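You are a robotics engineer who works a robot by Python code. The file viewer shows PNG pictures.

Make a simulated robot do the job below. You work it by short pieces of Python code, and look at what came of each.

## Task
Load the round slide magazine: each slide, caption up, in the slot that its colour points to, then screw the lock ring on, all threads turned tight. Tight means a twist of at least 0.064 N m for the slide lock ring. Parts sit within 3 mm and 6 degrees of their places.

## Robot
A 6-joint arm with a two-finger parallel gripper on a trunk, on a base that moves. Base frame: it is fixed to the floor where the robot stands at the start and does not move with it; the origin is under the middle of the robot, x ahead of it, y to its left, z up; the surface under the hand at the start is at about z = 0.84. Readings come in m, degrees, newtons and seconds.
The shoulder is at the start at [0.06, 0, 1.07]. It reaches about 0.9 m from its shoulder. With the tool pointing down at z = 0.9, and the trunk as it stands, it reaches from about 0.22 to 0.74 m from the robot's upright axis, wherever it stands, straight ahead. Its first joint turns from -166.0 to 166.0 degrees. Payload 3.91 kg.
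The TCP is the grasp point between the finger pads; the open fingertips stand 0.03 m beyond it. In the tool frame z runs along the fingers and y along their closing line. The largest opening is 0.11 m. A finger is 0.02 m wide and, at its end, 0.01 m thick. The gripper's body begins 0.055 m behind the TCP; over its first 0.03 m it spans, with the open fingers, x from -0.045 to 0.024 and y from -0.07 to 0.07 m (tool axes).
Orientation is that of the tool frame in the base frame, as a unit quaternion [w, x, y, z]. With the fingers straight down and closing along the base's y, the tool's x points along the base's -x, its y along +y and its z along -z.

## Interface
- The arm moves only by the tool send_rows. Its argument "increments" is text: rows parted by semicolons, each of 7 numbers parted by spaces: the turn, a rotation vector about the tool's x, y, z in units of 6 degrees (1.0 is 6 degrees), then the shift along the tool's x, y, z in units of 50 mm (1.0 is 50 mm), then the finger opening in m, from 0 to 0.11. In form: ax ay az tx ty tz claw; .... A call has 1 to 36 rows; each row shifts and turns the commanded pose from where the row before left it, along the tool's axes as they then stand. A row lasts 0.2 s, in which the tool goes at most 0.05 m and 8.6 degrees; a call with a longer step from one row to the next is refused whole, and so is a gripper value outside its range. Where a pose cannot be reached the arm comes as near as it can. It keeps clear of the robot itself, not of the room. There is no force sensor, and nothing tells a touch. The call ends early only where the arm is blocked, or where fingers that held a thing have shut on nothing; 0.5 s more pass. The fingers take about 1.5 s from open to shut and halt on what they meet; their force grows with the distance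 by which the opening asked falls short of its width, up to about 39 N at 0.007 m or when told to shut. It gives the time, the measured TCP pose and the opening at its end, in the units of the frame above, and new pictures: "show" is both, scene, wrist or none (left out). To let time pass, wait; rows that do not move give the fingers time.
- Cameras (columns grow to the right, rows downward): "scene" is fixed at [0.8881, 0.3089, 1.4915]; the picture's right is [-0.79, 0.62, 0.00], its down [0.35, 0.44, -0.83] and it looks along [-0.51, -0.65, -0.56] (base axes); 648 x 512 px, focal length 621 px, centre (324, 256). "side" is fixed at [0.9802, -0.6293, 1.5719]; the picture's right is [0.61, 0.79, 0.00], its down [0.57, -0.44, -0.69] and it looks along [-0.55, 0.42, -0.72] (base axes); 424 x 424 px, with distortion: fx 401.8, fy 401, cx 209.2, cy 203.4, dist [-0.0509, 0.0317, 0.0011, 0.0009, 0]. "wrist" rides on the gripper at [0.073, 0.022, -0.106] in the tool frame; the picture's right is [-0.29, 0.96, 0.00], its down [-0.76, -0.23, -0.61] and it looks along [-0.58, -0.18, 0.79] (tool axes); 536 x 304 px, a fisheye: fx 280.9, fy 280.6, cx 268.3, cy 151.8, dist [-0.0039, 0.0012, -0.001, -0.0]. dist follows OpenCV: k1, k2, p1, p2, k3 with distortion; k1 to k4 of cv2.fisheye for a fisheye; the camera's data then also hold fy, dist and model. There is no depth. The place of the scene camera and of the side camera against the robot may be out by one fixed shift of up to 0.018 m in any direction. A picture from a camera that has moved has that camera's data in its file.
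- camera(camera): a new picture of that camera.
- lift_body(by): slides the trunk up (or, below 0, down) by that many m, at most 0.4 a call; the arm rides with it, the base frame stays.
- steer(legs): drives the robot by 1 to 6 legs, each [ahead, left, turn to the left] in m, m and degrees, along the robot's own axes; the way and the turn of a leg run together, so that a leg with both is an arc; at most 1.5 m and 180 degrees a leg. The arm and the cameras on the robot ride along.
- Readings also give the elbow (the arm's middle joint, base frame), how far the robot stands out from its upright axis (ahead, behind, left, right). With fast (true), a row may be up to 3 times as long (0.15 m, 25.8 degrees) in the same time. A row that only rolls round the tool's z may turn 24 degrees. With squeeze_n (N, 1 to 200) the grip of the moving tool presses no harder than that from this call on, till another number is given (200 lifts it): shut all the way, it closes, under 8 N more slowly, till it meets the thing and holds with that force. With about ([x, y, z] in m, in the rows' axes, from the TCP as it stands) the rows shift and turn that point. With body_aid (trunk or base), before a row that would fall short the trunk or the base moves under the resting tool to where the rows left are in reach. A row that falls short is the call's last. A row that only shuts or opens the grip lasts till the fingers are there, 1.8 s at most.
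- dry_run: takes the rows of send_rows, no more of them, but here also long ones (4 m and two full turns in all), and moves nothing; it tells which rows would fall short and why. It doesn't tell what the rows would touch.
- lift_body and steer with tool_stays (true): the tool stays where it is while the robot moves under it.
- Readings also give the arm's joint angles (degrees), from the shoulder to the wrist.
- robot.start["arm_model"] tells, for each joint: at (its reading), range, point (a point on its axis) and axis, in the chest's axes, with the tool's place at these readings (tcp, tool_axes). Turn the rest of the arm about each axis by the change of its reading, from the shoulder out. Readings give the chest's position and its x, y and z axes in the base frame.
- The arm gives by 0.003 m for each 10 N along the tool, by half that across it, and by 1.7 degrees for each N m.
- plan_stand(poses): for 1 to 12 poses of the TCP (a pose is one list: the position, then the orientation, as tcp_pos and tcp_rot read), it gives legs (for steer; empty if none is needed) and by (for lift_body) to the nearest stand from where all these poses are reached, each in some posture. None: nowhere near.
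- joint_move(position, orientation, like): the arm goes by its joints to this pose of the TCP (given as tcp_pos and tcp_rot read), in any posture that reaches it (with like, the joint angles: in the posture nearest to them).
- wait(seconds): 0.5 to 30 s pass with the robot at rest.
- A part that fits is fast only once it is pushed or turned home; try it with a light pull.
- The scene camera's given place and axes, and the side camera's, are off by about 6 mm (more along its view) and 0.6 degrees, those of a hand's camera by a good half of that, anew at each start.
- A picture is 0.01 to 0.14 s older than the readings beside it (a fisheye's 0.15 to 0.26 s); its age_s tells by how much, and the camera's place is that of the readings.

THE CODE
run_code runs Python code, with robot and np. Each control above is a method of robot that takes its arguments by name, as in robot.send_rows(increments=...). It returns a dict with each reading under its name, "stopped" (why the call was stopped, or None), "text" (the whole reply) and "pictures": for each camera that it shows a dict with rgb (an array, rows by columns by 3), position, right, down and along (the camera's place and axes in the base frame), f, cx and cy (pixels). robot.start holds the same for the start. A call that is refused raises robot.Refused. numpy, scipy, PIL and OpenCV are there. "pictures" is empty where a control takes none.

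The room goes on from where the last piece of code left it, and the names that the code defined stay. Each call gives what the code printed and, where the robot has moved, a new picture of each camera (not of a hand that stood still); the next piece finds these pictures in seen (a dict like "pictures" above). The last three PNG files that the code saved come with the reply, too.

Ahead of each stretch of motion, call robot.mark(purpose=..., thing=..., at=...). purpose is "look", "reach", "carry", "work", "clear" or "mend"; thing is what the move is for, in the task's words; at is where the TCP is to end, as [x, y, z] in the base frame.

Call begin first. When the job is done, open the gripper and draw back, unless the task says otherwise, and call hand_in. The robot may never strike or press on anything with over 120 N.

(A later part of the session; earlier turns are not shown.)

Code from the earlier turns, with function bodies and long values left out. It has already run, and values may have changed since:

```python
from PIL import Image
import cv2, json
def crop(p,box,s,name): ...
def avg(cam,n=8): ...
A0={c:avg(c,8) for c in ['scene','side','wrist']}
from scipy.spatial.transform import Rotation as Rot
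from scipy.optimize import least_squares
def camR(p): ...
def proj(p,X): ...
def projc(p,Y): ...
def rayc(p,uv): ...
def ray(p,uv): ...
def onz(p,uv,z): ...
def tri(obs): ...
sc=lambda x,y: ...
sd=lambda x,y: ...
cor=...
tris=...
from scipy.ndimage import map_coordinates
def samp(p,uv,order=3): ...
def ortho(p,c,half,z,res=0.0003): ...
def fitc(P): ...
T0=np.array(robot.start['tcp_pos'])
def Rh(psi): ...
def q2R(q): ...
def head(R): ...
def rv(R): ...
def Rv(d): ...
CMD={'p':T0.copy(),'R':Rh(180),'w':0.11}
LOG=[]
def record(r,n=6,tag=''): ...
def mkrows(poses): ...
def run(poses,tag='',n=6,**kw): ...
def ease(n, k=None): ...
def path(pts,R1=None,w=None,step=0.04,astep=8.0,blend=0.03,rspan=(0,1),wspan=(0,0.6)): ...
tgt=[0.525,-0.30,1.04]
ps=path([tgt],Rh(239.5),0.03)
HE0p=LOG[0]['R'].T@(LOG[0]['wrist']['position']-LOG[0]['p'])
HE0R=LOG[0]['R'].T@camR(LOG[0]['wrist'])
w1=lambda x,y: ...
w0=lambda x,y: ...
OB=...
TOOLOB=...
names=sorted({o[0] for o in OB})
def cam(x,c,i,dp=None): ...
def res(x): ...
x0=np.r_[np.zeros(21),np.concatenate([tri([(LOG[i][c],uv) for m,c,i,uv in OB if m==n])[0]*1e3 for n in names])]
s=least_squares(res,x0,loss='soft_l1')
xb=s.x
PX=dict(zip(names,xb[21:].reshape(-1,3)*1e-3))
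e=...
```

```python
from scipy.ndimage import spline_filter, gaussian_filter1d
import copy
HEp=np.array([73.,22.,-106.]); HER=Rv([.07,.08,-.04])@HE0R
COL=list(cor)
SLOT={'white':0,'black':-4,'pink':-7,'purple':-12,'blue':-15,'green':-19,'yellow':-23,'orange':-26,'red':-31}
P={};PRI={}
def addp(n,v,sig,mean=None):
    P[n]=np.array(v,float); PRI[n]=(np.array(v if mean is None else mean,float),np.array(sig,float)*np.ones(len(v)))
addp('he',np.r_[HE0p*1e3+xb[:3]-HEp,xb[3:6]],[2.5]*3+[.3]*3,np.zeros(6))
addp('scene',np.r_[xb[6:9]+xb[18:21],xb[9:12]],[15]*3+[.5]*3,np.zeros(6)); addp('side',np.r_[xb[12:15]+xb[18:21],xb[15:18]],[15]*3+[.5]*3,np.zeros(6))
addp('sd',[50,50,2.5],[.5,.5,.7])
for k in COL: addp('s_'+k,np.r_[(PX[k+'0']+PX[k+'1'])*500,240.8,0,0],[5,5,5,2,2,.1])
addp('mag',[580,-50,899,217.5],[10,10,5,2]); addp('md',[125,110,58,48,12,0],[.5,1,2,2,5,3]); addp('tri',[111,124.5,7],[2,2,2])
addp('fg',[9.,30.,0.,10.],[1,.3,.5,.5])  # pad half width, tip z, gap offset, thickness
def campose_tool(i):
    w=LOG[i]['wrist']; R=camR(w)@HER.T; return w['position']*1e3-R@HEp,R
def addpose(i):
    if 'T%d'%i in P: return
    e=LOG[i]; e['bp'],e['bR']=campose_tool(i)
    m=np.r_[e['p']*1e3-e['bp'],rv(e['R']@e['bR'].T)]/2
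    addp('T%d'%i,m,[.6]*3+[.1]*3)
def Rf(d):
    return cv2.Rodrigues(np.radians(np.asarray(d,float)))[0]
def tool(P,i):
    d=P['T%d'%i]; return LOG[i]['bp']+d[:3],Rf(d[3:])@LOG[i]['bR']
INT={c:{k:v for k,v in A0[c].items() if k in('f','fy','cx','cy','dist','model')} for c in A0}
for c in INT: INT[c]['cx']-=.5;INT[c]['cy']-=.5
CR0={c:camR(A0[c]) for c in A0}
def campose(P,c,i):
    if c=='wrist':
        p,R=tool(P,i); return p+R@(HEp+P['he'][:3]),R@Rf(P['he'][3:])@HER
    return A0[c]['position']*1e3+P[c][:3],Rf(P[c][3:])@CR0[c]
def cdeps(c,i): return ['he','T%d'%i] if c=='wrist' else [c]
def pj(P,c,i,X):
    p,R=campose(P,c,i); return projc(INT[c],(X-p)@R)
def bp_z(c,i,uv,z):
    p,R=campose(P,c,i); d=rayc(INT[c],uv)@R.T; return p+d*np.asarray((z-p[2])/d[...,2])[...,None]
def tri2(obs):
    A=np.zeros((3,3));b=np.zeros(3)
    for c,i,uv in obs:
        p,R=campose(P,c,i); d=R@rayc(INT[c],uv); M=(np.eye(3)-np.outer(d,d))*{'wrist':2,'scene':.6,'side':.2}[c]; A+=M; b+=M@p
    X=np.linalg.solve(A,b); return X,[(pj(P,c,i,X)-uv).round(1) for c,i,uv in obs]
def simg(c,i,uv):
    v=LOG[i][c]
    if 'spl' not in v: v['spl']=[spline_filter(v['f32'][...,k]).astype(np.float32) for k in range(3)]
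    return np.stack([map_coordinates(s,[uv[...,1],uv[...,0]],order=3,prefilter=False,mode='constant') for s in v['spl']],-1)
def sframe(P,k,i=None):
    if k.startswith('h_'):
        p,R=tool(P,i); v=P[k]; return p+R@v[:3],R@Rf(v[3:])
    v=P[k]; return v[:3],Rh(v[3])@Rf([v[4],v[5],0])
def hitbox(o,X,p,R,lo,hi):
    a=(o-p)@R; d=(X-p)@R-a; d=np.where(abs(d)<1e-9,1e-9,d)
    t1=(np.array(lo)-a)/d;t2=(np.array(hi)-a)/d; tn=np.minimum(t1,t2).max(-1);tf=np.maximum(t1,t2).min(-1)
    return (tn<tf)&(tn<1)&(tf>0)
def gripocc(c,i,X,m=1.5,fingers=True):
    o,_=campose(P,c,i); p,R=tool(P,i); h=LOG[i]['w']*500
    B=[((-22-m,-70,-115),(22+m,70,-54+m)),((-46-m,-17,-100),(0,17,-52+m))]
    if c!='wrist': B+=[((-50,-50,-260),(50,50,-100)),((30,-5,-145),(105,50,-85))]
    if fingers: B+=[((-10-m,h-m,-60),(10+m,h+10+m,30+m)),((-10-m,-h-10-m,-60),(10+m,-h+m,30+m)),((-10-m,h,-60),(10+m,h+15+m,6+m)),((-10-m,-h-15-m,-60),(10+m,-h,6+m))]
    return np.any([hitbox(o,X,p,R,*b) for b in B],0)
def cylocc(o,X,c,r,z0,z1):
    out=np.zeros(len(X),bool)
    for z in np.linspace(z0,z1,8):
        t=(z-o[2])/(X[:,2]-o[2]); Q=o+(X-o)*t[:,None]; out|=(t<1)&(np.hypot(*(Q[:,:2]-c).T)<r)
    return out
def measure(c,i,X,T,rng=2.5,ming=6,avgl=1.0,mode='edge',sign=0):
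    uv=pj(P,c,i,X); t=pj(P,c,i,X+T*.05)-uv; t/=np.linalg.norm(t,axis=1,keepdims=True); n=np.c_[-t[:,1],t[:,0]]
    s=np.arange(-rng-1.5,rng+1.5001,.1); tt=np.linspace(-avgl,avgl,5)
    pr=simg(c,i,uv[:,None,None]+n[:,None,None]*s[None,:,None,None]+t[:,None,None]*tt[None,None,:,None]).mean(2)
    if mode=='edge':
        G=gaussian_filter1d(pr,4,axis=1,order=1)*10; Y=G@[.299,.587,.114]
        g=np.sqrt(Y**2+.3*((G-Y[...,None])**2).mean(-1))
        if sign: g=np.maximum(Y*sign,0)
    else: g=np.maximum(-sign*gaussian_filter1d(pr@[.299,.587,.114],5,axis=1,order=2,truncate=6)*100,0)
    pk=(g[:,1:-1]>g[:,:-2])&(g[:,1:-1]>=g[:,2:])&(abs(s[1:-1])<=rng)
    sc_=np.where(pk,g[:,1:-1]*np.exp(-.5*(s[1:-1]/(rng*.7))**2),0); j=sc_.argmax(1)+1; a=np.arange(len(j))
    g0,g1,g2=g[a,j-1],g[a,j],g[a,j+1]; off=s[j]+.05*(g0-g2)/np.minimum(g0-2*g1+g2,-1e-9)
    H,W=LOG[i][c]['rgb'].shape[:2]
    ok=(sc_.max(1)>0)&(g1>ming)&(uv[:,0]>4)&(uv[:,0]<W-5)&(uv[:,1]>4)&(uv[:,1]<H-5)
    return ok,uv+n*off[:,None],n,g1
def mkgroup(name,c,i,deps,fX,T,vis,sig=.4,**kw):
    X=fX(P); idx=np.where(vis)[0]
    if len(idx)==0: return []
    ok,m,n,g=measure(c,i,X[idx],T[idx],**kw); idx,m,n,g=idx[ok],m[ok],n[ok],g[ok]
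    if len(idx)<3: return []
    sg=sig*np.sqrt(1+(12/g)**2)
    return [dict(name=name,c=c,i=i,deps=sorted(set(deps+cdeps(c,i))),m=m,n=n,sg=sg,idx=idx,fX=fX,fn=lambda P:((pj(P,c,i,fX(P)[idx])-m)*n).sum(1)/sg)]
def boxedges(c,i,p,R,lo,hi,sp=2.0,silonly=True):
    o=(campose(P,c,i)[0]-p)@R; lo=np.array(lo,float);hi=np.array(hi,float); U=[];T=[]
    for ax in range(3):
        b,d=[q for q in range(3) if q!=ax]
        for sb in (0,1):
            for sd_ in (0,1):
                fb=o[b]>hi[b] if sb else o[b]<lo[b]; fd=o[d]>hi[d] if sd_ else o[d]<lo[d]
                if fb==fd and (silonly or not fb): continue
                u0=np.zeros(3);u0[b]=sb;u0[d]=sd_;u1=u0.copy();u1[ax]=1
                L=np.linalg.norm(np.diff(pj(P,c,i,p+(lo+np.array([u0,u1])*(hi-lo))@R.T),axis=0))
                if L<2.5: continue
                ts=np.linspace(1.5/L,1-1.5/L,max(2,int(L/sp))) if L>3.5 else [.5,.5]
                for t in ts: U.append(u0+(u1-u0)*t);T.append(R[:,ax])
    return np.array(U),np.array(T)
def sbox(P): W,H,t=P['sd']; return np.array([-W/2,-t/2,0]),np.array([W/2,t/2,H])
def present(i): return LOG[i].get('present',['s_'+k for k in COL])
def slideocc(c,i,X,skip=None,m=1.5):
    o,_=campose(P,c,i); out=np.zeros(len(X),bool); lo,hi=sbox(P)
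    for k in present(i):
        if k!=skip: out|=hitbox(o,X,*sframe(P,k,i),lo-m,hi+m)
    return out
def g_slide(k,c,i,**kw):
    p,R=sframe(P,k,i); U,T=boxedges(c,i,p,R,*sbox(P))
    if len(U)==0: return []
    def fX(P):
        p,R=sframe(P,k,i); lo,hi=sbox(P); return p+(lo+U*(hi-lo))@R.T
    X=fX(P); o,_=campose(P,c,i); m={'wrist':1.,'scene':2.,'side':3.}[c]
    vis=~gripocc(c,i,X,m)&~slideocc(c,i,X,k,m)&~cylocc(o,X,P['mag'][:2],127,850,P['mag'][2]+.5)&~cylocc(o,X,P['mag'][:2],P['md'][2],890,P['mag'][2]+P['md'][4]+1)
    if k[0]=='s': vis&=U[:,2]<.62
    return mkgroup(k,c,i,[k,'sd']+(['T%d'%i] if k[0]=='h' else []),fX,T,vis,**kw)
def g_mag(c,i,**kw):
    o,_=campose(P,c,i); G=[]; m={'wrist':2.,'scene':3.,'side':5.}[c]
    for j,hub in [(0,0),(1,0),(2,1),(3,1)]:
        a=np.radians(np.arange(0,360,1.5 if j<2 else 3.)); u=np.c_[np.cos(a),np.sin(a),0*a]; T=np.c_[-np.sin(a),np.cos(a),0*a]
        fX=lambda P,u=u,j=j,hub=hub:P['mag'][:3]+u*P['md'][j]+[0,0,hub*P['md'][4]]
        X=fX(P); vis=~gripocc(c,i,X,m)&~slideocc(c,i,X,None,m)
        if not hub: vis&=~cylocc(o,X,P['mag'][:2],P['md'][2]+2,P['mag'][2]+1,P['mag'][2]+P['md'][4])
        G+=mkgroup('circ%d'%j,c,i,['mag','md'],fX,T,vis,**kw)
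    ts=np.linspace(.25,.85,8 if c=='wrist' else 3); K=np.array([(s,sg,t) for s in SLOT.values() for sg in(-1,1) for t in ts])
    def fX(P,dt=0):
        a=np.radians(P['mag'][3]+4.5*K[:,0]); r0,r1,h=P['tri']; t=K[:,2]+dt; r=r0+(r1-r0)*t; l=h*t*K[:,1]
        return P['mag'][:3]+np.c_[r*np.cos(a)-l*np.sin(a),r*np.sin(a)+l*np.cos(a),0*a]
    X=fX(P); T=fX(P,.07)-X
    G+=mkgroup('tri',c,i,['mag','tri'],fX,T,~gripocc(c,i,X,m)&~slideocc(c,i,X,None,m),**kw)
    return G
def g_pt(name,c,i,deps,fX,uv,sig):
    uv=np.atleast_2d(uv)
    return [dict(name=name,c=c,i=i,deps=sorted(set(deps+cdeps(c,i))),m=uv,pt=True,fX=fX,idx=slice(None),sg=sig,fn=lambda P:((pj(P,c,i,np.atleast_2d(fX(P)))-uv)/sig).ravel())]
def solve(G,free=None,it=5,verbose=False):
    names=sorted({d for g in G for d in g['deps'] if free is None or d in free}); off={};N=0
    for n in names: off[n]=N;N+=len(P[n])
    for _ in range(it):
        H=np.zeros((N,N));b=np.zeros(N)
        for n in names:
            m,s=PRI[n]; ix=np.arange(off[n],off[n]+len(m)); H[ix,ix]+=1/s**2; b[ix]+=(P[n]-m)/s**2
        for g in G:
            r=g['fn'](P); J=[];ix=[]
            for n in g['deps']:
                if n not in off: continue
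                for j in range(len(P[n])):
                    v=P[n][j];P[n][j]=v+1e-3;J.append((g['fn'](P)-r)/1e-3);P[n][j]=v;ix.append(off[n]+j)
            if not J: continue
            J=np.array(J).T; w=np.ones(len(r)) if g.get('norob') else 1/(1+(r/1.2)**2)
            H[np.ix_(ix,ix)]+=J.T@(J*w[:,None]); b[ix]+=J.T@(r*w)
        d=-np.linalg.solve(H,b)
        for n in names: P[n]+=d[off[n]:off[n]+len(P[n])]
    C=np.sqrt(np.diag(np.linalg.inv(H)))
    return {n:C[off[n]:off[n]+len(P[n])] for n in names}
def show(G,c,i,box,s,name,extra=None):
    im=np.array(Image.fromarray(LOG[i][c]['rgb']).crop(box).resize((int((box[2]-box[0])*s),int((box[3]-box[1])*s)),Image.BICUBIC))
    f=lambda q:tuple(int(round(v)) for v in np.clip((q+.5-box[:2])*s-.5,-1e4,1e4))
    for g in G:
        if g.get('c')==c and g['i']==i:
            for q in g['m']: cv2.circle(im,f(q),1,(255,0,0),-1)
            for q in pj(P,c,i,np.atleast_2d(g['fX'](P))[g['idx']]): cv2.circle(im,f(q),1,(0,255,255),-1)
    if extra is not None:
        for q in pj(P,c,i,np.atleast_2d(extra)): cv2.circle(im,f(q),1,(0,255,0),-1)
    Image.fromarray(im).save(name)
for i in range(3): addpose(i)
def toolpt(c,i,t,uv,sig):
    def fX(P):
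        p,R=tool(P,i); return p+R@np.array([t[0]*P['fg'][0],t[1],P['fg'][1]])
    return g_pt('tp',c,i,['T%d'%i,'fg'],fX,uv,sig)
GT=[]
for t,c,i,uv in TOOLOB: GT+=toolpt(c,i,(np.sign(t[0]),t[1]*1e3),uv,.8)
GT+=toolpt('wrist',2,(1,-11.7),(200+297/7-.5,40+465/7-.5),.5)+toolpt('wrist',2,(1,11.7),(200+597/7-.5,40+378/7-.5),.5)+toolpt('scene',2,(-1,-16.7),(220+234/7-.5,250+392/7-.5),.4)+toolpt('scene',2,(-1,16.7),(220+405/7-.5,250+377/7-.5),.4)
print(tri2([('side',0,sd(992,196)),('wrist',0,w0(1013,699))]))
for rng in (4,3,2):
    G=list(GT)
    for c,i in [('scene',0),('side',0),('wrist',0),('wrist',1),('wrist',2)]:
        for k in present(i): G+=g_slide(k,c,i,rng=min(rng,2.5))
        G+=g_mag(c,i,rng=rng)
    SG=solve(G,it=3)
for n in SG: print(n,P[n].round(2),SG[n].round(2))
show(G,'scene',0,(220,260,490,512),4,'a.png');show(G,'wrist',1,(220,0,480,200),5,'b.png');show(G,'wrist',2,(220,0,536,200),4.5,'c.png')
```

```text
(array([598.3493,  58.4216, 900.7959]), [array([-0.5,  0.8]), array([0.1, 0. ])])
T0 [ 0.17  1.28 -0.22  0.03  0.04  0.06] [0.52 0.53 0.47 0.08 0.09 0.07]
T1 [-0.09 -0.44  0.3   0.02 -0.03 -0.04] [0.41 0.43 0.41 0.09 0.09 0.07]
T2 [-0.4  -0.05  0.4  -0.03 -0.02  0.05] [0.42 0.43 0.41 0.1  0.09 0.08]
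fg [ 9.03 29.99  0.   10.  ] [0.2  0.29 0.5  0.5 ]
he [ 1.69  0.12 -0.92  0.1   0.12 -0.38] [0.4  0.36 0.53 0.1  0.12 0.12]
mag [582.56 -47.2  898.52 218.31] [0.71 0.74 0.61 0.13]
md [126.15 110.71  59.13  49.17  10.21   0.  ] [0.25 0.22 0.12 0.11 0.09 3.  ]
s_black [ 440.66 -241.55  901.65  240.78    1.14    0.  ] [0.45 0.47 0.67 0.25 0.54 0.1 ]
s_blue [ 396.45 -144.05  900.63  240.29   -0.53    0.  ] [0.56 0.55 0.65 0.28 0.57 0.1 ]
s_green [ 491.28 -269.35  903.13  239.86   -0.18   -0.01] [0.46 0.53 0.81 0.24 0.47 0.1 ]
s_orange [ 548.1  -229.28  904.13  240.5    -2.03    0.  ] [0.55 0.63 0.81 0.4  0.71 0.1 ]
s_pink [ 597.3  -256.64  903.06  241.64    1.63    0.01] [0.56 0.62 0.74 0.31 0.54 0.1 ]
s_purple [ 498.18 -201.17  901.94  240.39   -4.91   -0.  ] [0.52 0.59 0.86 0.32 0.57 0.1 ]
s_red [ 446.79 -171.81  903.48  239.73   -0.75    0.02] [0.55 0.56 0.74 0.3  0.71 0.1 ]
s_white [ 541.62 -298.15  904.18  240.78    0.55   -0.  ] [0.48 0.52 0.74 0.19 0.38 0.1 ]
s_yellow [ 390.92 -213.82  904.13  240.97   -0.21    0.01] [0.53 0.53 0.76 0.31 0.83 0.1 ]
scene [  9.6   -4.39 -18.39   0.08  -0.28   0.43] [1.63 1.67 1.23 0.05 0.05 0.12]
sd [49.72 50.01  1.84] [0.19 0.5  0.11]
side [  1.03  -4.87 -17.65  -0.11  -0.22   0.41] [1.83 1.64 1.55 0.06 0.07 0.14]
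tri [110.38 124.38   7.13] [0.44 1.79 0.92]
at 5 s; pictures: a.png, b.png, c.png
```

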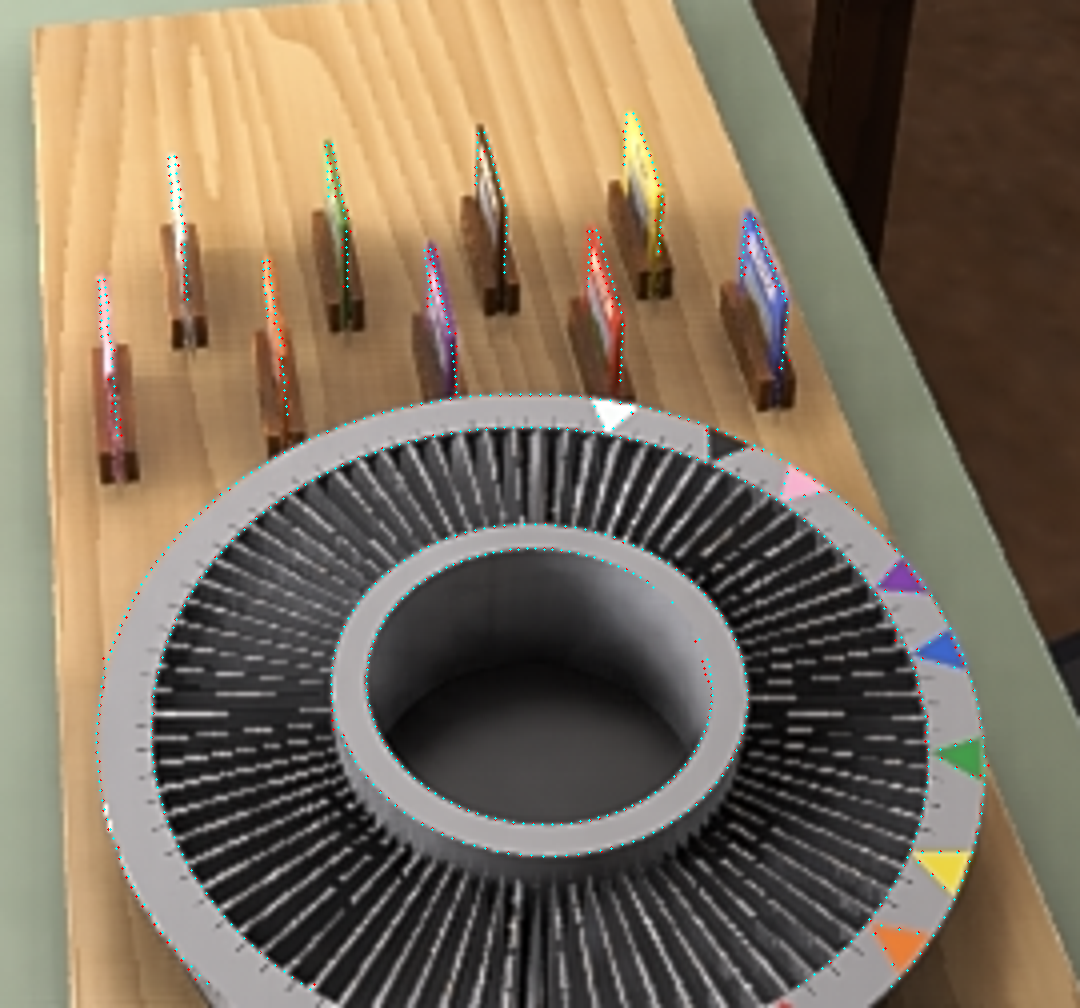

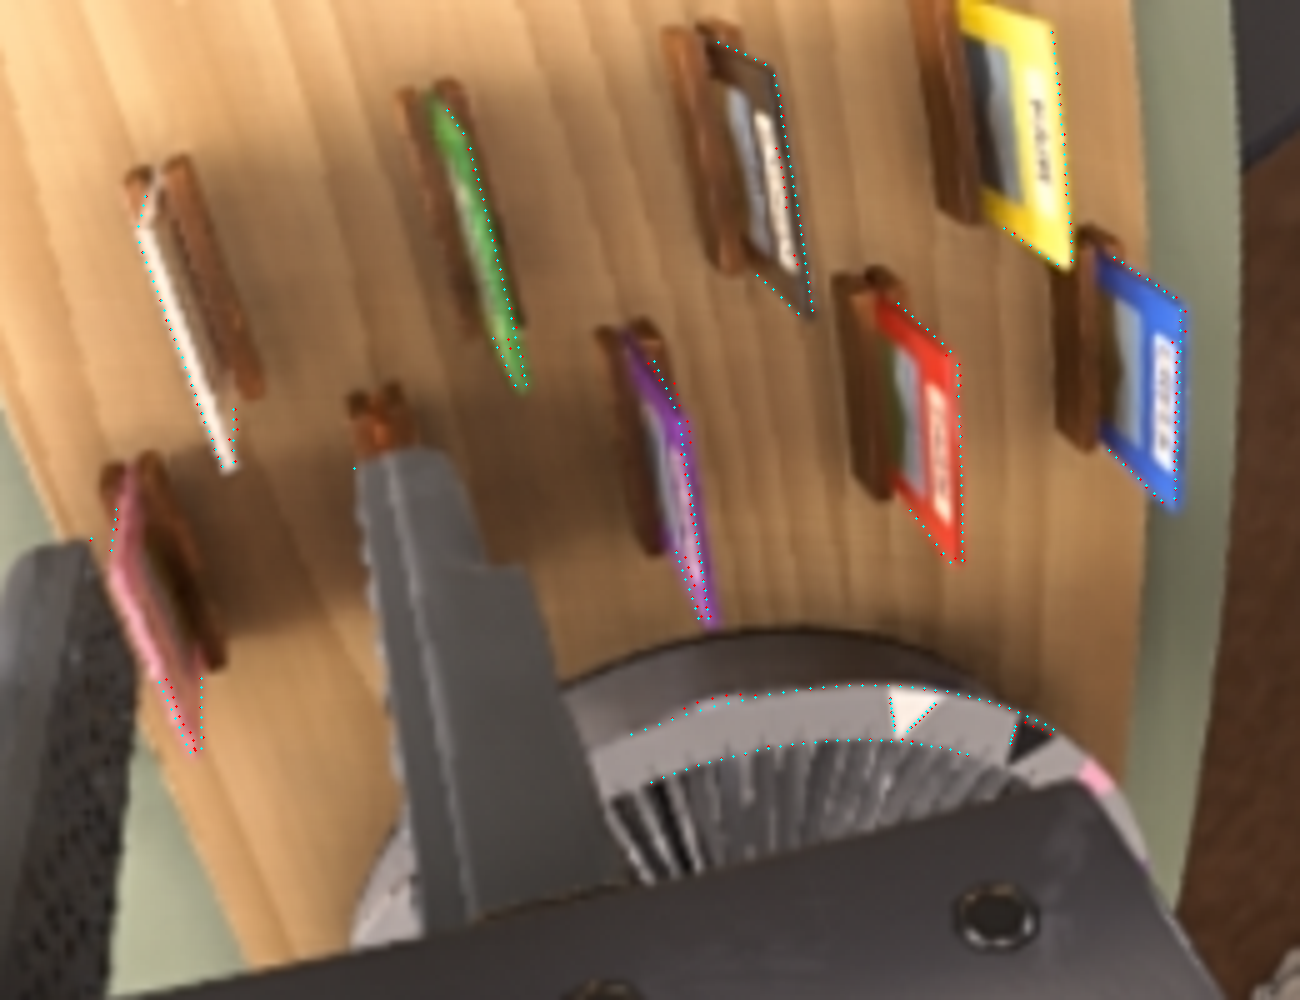

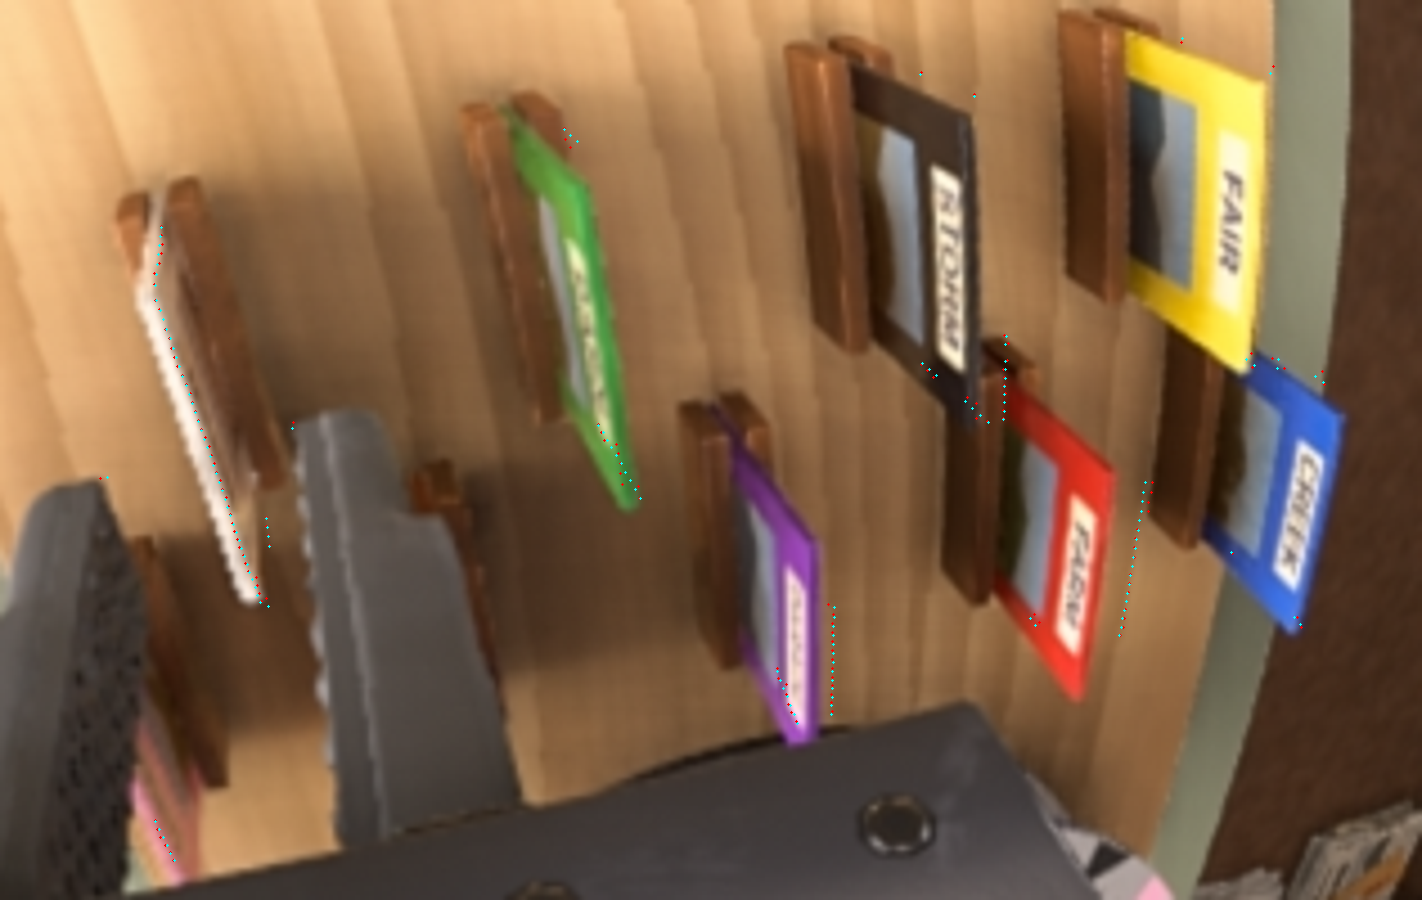

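```python
w2=lambda x,y:np.array([220+x/4.5-.5,y/4.5-.5])
for k,a,b in [('white',(143,288),(250,603)),('green',(586,185),(630,510)),('black',(968,112),(974,428)),('yellow',(1266,82),(1248,376)),('purple',(815,537),None),('red',(1113,469),(1080,703)),('blue',(1345,412),(1295,635))]:
    OB+=[(k+'0','wrist',2,w2(*a))]+([(k+'1','wrist',2,w2(*b))] if b else [])
GP=[];GL=[]
for n,c,i,uv in OB:
    if n[:-1] in COL:
        def fX(P,k='s_'+n[:-1],s=1-2*int(n[-1])):
            p,R=sframe(P,k); return p+R[:,0]*s*P['sd'][0]/2
        GP+=g_pt(n,c,i,['s_'+n[:-1],'sd'],fX,uv,.6)
    elif n[1:] in COL:
        def fX(P,k=n[1:]):
            a=np.radians(P['mag'][3]+4.5*SLOT[k]); return P['mag'][:3]+P['tri'][0]*np.array([np.cos(a),np.sin(a),0])
        GP+=g_pt(n,c,i,['mag','tri'],fX,uv,.7)
    else:
        addp('L'+n,PX[n]*1e3,20); GL+=g_pt(n,c,i,['L'+n],lambda P,n=n:P['L'+n],uv,.8)
for g in GP+GT: g['norob']=True
SG=solve(GP+GL+GT,it=6)
for n in SG: print(n,P[n].round(2),SG[n].round(2))
for g in GP+GT+GL:
    r=g['fn'](P)*g['sg']
    if abs(r).max()>.9: print(g['name'],g['c'],g['i'],r.round(1))
pw=avg('wrist',3); print(np.abs(pw['f32']/pw['f32'].mean()-LOG[2]['wrist']['f32']/LOG[2]['wrist']['f32'].mean()).max(),pw['age_s'],pw['position'],LOG[2]['wrist']['position'])
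show(GP+GT,'wrist',2,(220,0,536,200),4.5,'c.png')
```

```text
Larrow [ 640.31 -476.72  849.58] [1.12 1.22 1.56]
Lboard [ 495.31 -487.24  848.59] [1.36 1.27 1.71]
Lboard2 [ 252.27 -351.42  850.82] [1.2  1.11 1.75]
T0 [-0.08  0.83 -0.16 -0.03  0.06  0.02] [0.56 0.55 0.53 0.09 0.09 0.09]
T1 [ 1.17 -0.86 -0.68 -0.06 -0.13 -0.15] [0.44 0.44 0.47 0.09 0.09 0.08]
T2 [-1.57  0.84  1.38  0.11  0.14  0.16] [0.44 0.45 0.46 0.09 0.09 0.09]
fg [ 9.25 29.99  0.   10.  ] [0.2  0.29 0.5  0.5 ]
he [ 1.67  0.14 -1.3  -0.05  0.15 -0.23] [0.48 0.43 0.58 0.15 0.17 0.13]
mag [584.36 -48.21 898.79 217.83] [0.92 0.98 0.95 0.25]
s_black [ 442.1  -241.68  901.72  240.49    0.      0.01] [0.56 0.58 0.82 0.55 2.   0.1 ]
s_blue [ 397.89 -144.03  902.76  240.36    0.      0.01] [0.69 0.71 0.84 0.65 2.   0.1 ]
s_green [ 492.83 -269.29  902.19  240.34    0.      0.03] [0.5  0.53 0.8  0.48 2.   0.1 ]
s_orange [ 548.11 -228.51  903.26  240.69    0.      0.  ] [0.86 0.89 1.09 1.03 2.   0.1 ]
s_pink [ 598.92 -257.45  901.6   241.43   -0.      0.  ] [0.67 0.66 0.84 0.73 2.   0.1 ]
s_purple [ 498.14 -200.93  902.41  240.45   -0.     -0.  ] [0.58 0.63 0.8  0.66 2.   0.1 ]
s_red [ 448.08 -172.25  902.47  240.14   -0.     -0.01] [0.61 0.68 0.81 0.62 2.   0.1 ]
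s_white [ 542.42 -298.34  902.67  240.63    0.      0.01] [0.53 0.52 0.8  0.47 2.   0.1 ]
s_yellow [ 391.87 -213.17  902.85  240.32   -0.     -0.01] [0.67 0.64 0.85 0.65 2.   0.1 ]
scene [ 17.01  -6.57 -17.     0.21  -0.07   0.13] [2.71 2.99 3.62 0.22 0.19 0.16]
sd [50.21 50.    2.5 ] [0.21 0.5  0.7 ]
side [  5.26  -9.75 -16.2   -0.01  -0.22   0.32] [3.68 3.5  4.46 0.23 0.29 0.19]
tri [112.44 124.5    7.  ] [0.51 2.   2.  ]
tpink side 0 [-0.1 -1. ]
green0 wrist 1 [ 0.6 -2.4]
green1 wrist 1 [0.2 1.1]
black1 wrist 1 [-0.  1.]
tp side 0 [ 0.1 -1.1]
tp scene 1 [0.5 0.9]
tp wrist 0 [-1.7  0.4]
tp wrist 2 [ 1.1 -0.5]
0.043522731009091764 0.208 [ 0.4876 -0.3509  1.0533] [ 0.4876 -0.3509  1.0533]
at 5 s; pictures: c.png
```

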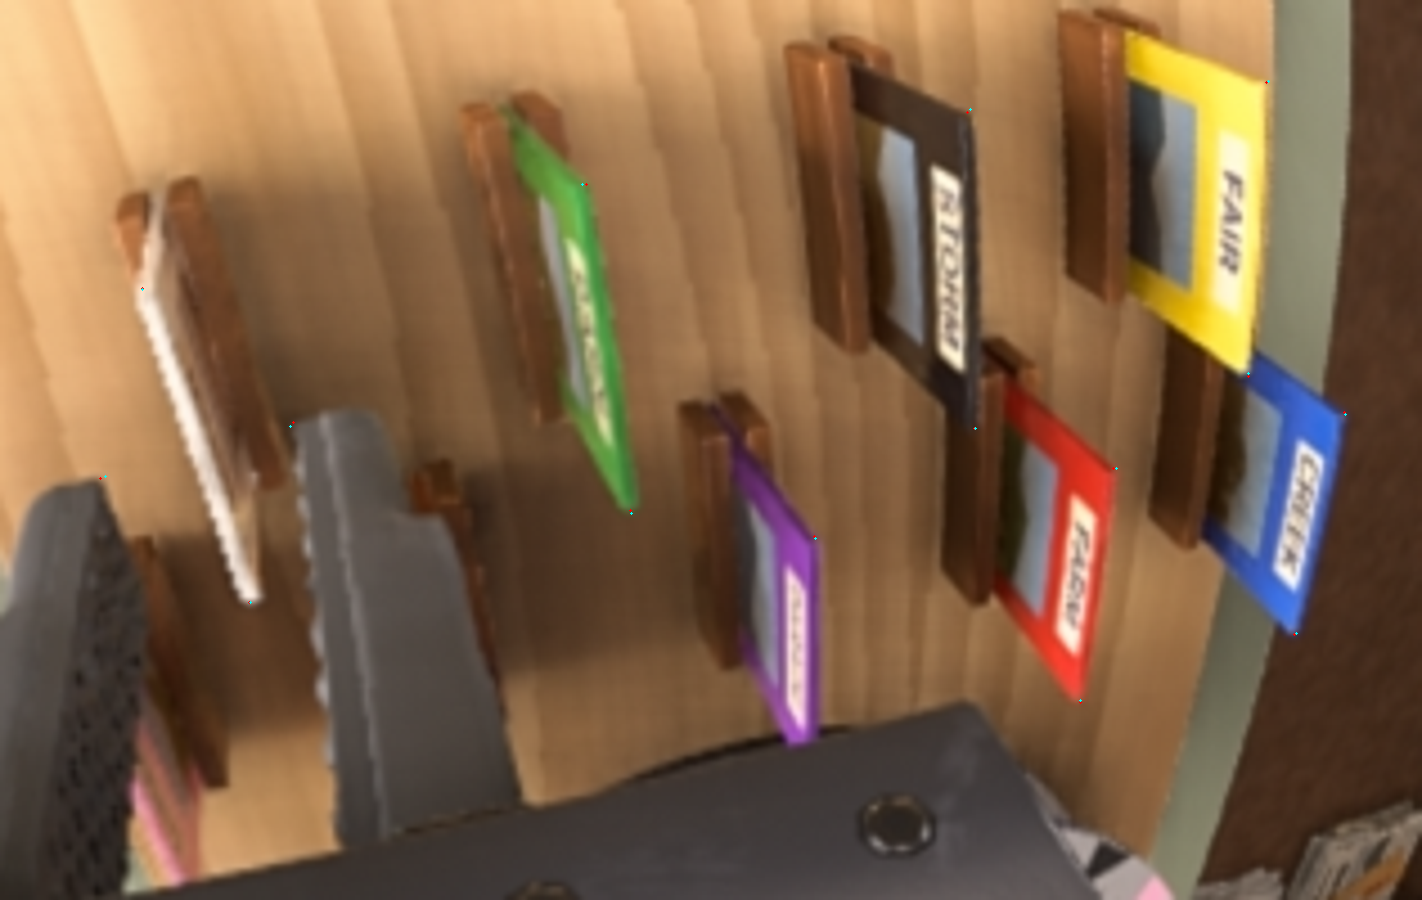

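```python
def addpose(i):
    if 'T%d'%i in P: return
    e=LOG[i]; e['bp'],e['bR']=campose_tool(i)
    m=np.r_[e['p']*1e3-e['bp'],rv(e['R']@e['bR'].T)]/2
    addp('T%d'%i,m,[1.5]*3+[.25]*3)
for i in range(3): PRI['T%d'%i]=(PRI['T%d'%i][0],np.array([1.5]*3+[.25]*3))
for g in GP+GT: g['norob']=False
addp('sz',[902.5,240.5],[5,2])
GC=[dict(name='same',deps=['sz','s_'+k],fn=lambda P,k=k:(P['s_'+k][2:4]-P['sz'])/[.05,.15],norob=True) for k in COL]
for k in COL: PRI['s_'+k][1][4]=.7
PRI['md']=(np.array([125,110,58,48,10,0.]),np.array([2,2,2,2,5,3.]))
for rng in (2.5,2,1.5):
    G=GT+GL+GC+GP
    for c,i in [('scene',0),('side',0),('wrist',0),('wrist',1),('wrist',2)]:
        for k in present(i): G+=g_slide(k,c,i,rng=min(rng,1.5))
        G+=g_mag(c,i,rng=rng)
    SG=solve(G,it=3)
for n in SG: print(n,P[n].round(2),SG[n].round(2))
def rel(k,i):
    p,R=tool(P,i); q,Q=sframe(P,k,i); return (R.T@(q-p)).round(2),rv(R.T@Q).round(2)
print(rel('s_white',2))
for i in range(3):
    p,R=tool(P,i); print(i,p-LOG[i]['cp']*1e3,rv(R@LOG[i]['cR'].T))
show(G,'side',0,(175,140,375,260),6,'a.png');show(G,'wrist',0,(400,80,536,210),8,'b.png');show(G,'wrist',2,(220,0,536,200),4.5,'c.png')
```

```text
Larrow [ 640.13 -476.16  850.63] [1.37 1.41 1.56]
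Lboard [ 496.17 -486.1   850.51] [1.45 1.42 1.64]
Lboard2 [ 253.63 -351.16  851.67] [1.43 1.33 1.99]
T0 [ 1.09  1.94 -0.6  -0.06  0.    0.22] [1.08 1.04 0.91 0.14 0.16 0.14]
T1 [ 0.34 -0.69 -0.63 -0.07 -0.11 -0.07] [0.84 0.84 0.82 0.15 0.15 0.13]
T2 [-2.87 -0.46  3.1   0.04  0.05  0.  ] [0.83 0.83 0.81 0.15 0.15 0.13]
fg [ 9.05 29.96  0.   10.  ] [0.21 0.29 0.5  0.5 ]
he [ 1.92  0.65 -0.97  0.17  0.01 -0.19] [0.47 0.44 0.61 0.13 0.15 0.16]
mag [584.48 -47.46 897.84 218.15] [1.15 1.21 0.92 0.17]
md [126.56 111.08  59.32  49.33  10.24   0.  ] [0.4  0.36 0.19 0.16 0.09 3.  ]
s_black [ 441.86 -241.78  901.91  240.69    0.06    0.02] [0.81 0.82 0.9  0.2  0.36 0.1 ]
s_blue [ 397.64 -143.87  901.9   240.59    0.07    0.02] [0.91 0.96 0.9  0.2  0.39 0.1 ]
s_green [ 492.04 -269.85  901.9   240.47    0.14    0.  ] [0.82 0.82 0.9  0.2  0.3  0.1 ]
s_orange [ 548.81 -229.29  901.91  240.64   -0.7    -0.  ] [0.91 0.93 0.9  0.22 0.51 0.1 ]
s_pink [ 599.09 -257.33  901.92  240.61   -0.14    0.  ] [0.96 0.94 0.9  0.21 0.39 0.1 ]
s_purple [ 498.21 -200.38  901.9   240.6     0.25   -0.01] [0.86 0.89 0.9  0.2  0.36 0.1 ]
s_red [ 447.94 -172.24  901.9   240.58   -0.19   -0.  ] [0.87 0.91 0.9  0.21 0.39 0.1 ]
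s_white [ 542.57 -298.45  901.92  240.6    -0.2    -0.01] [0.86 0.84 0.9  0.19 0.28 0.1 ]
s_yellow [ 391.68 -213.23  901.92  240.67    0.17   -0.01] [0.85 0.87 0.9  0.21 0.43 0.1 ]
scene [ 14.2   -4.92 -17.16   0.1   -0.26   0.2 ] [2.41 2.51 1.8  0.04 0.04 0.16]
sd [49.78 50.    2.19] [0.18 0.5  0.07]
side [  3.69  -8.07 -18.13  -0.03  -0.15   0.31] [2.34 2.17 2.13 0.06 0.06 0.17]
sz [901.91 240.61] [0.9  0.18]
tri [111.95 124.36   7.24] [0.41 1.73 1.02]
(array([-0.91, -3.01, 48.67]), array([ 0.08,  0.21, -0.04]))
0 [ 1.5225  0.722  -1.7275] [ 0.0095 -0.0764  0.182 ]
1 [-0.324  -0.1129 -1.6934] [-0.1691 -0.0314 -0.0331]
2 [-1.7811  0.2519  2.5937] [ 0.3362  0.1309 -0.2341]
at 5 s; pictures: a.png, b.png, c.png
```

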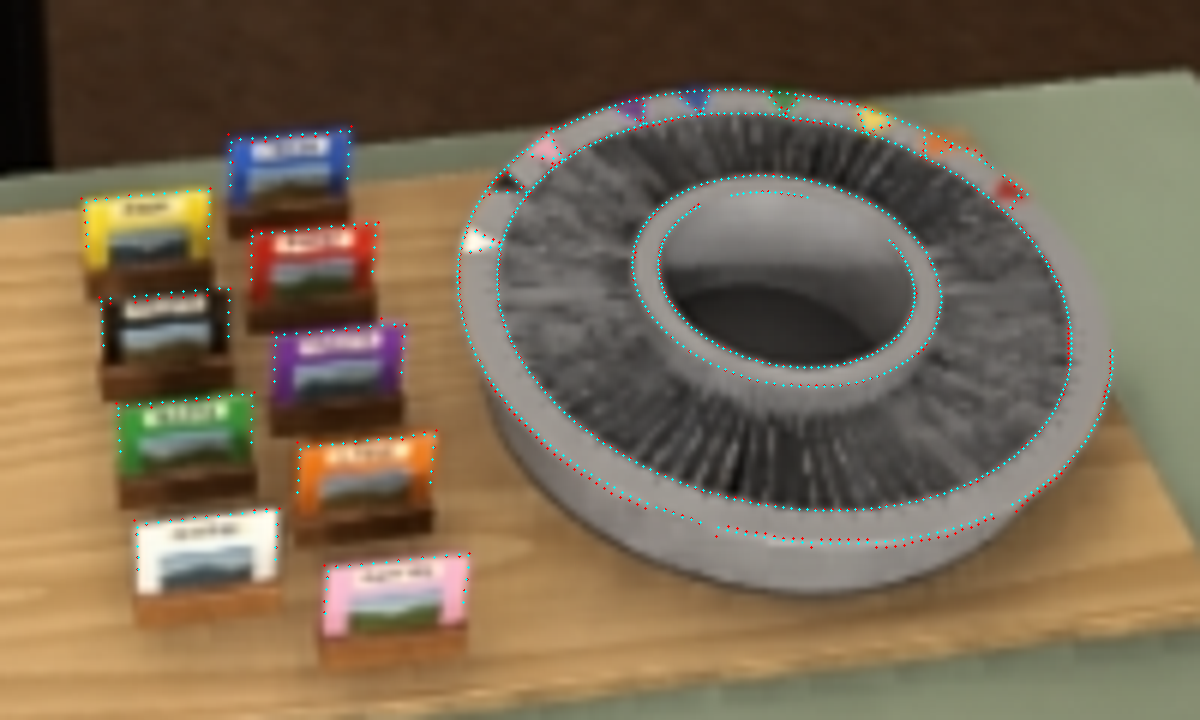

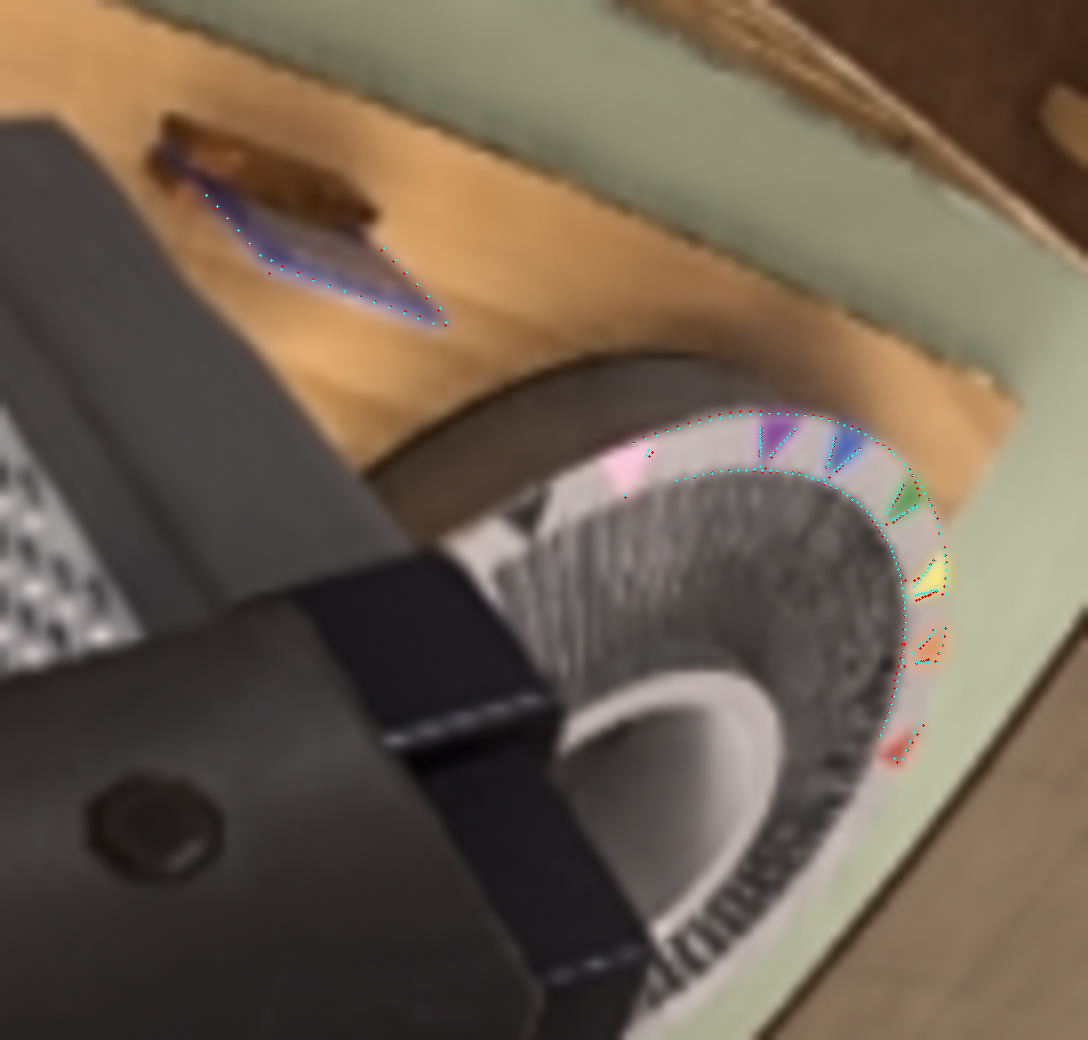

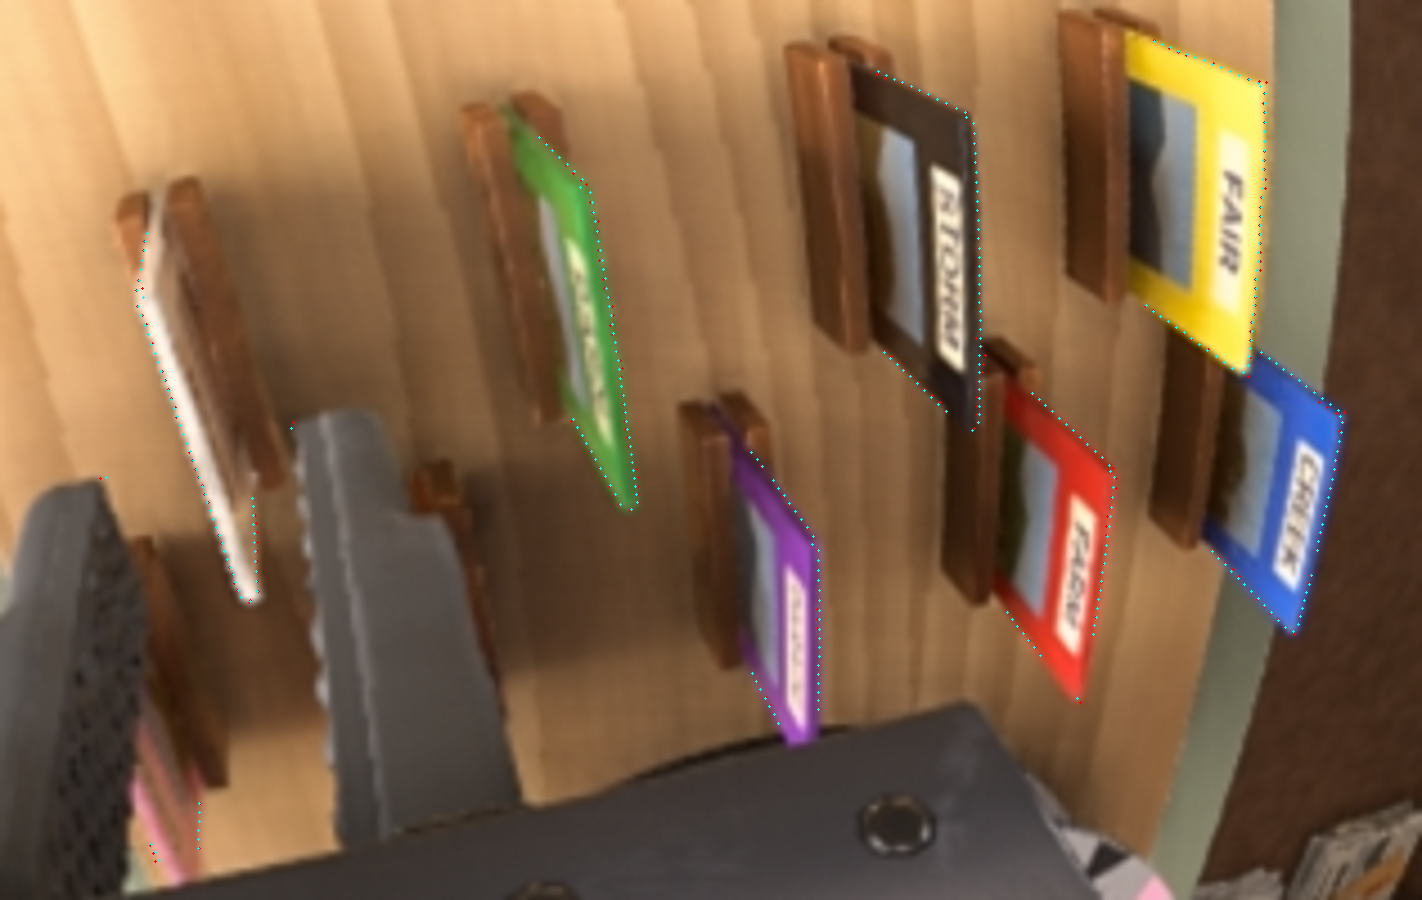

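```python
addp('fb',[9,9.5,10,14,6,30,0],[1,1,1,1.5,3,.3,.5]) # tip halfwidth, upper halfwidth, tip thick, upper thick, step z, tip z, gap offset
def fbox(P,i,s,part):
    a,b,t1,t2,zs,zt,g=P['fb']; h=P['W%d'%i][0]/2+g
    x,t,z0,z1=(a,t1,zs,zt) if part==0 else (b,t2,-42,zs)
    y=sorted([s*h,s*(h+t)]); return np.array([-x,y[0],z0]),np.array([x,y[1],z1])
def g_fing(c,i,sig=.5,**kw):
    if 'W%d'%i not in P: addp('W%d'%i,[LOG[i]['w']*1e3],.6)
    G=[];p,R=tool(P,i);o,_=campose(P,c,i)
    for s in(-1,1):
        for part in(0,1):
            U,T=boxedges(c,i,p,R,*fbox(P,i,s,part),sp=2 if c!='wrist' else 5)
            if not len(U): continue
            def fX(P,U=U,s=s,part=part):
                p,R=tool(P,i);lo,hi=fbox(P,i,s,part);return p+(lo+U*(hi-lo))@R.T
            X=fX(P); vis=~gripocc(c,i,X,3,False)&(U[:,2]>0.05)&~slideocc(c,i,X,None,.3)
            if part: vis&=U[:,2]<.97
            for s2 in(-1,1):
                for p2 in(0,1):
                    if (s2,p2)!=(s,part):
                        lo,hi=fbox(P,i,s2,p2); m=1.5 if s2!=s else -.6; vis&=~hitbox(o,o+(X-o)*3,p,R,lo-m,hi+m)
            G+=mkgroup('fing',c,i,['T%d'%i,'W%d'%i,'fb'],fX,T,vis,sig=sig,**kw)
    return G
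addp('K',np.zeros(3),[.3,.3,.3]) # focal, per cent
KI={'scene':0,'side':1,'wrist':2}
def pj(P,c,i,X):
    p,R=campose(P,c,i); uv=projc(INT[c],(X-p)@R); return uv+(uv-[INT[c]['cx'],INT[c]['cy']])*P['K'][KI[c]]/100
def cdeps(c,i): return ['K']+(['he','T%d'%i] if c=='wrist' else [c])
PRI['K'][1][:]=2
for rng in (2.5,2,1.5):
    G=GL+GC
    for c,i in [('scene',0),('side',0),('wrist',0),('wrist',1),('wrist',2)]:
        for k in present(i): G+=g_slide(k,c,i,rng=min(rng,1.5))
        G+=g_mag(c,i,rng=rng)
    for i in range(3):
        for c in INT: G+=g_fing(c,i,rng=rng+(1 if c=='wrist' else 0),sig=1 if c=='wrist' else .4)
    SG=solve(G,it=3)
for n in SG:
    if n[:2]!='s_':print(n,P[n].round(2),SG[n].round(2))
print(rel('s_white',2))
for i in range(3):
    p,R=tool(P,i); print(i,p-LOG[i]['cp']*1e3,rv(R@LOG[i]['cR'].T))
show(G,'scene',1,(220,170,320,270),8,'a.png');show(G,'scene',2,(220,240,320,340),8,'b.png');show(G,'wrist',2,(180,70,360,220),6,'c.png')
```

```text
K [ 0.   -0.24  0.38] [0.27 0.48 0.16]
Larrow [ 641.05 -476.19  851.64] [1.36 1.44 1.63]
Lboard [ 496.65 -486.3   851.05] [1.4  1.51 1.61]
Lboard2 [ 253.4  -351.68  851.99] [1.45 1.31 1.97]
T0 [ 0.47  1.19 -0.3  -0.12 -0.13  0.18] [1.07 0.96 0.88 0.09 0.13 0.13]
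T1 [ 0.12 -0.33 -0.12 -0.18 -0.44 -0.14] [0.82 0.8  0.78 0.12 0.1  0.13]
T2 [-2.01 -0.09  2.1   0.08  0.17 -0.03] [0.83 0.81 0.8  0.13 0.11 0.13]
W0 [110.13] [0.4]
W1 [29.49] [0.35]
W2 [23.76] [0.35]
fb [ 9.5   9.89  9.86 13.59  5.98 29.99  0.53] [0.13 0.13 0.12 0.11 3.   0.29 0.19]
he [ 3.19  0.41 -2.9   0.07  0.02 -0.38] [0.4  0.22 0.68 0.08 0.12 0.09]
mag [584.31 -46.99 898.28 218.23] [1.07 1.18 0.87 0.14]
md [126.7  111.2   59.39  49.39  10.23   0.  ] [0.42 0.37 0.2  0.17 0.1  3.  ]
scene [ 13.94  -3.47 -16.3    0.09  -0.24   0.3 ] [2.4  2.63 2.52 0.06 0.04 0.13]
sd [49.64 50.    2.38] [0.19 0.5  0.08]
side [  3.03  -7.22 -18.02  -0.03  -0.2    0.37] [3.01 2.92 3.46 0.07 0.06 0.14]
sz [902.05 240.67] [0.84 0.15]
tri [110.92 124.51   6.97] [0.52 1.78 0.93]
(array([-0.14, -2.78, 47.52]), array([ 0.17,  0.19, -0.13]))
0 [ 0.8982 -0.0293 -1.426 ] [-0.0537 -0.207   0.1381]
1 [-0.5488  0.2454 -1.1884] [-0.2794 -0.3617 -0.1054]
2 [-0.9306  0.63    1.6002] [ 0.375   0.2563 -0.2668]
at 5 s; pictures: a.png, b.png, c.png
```

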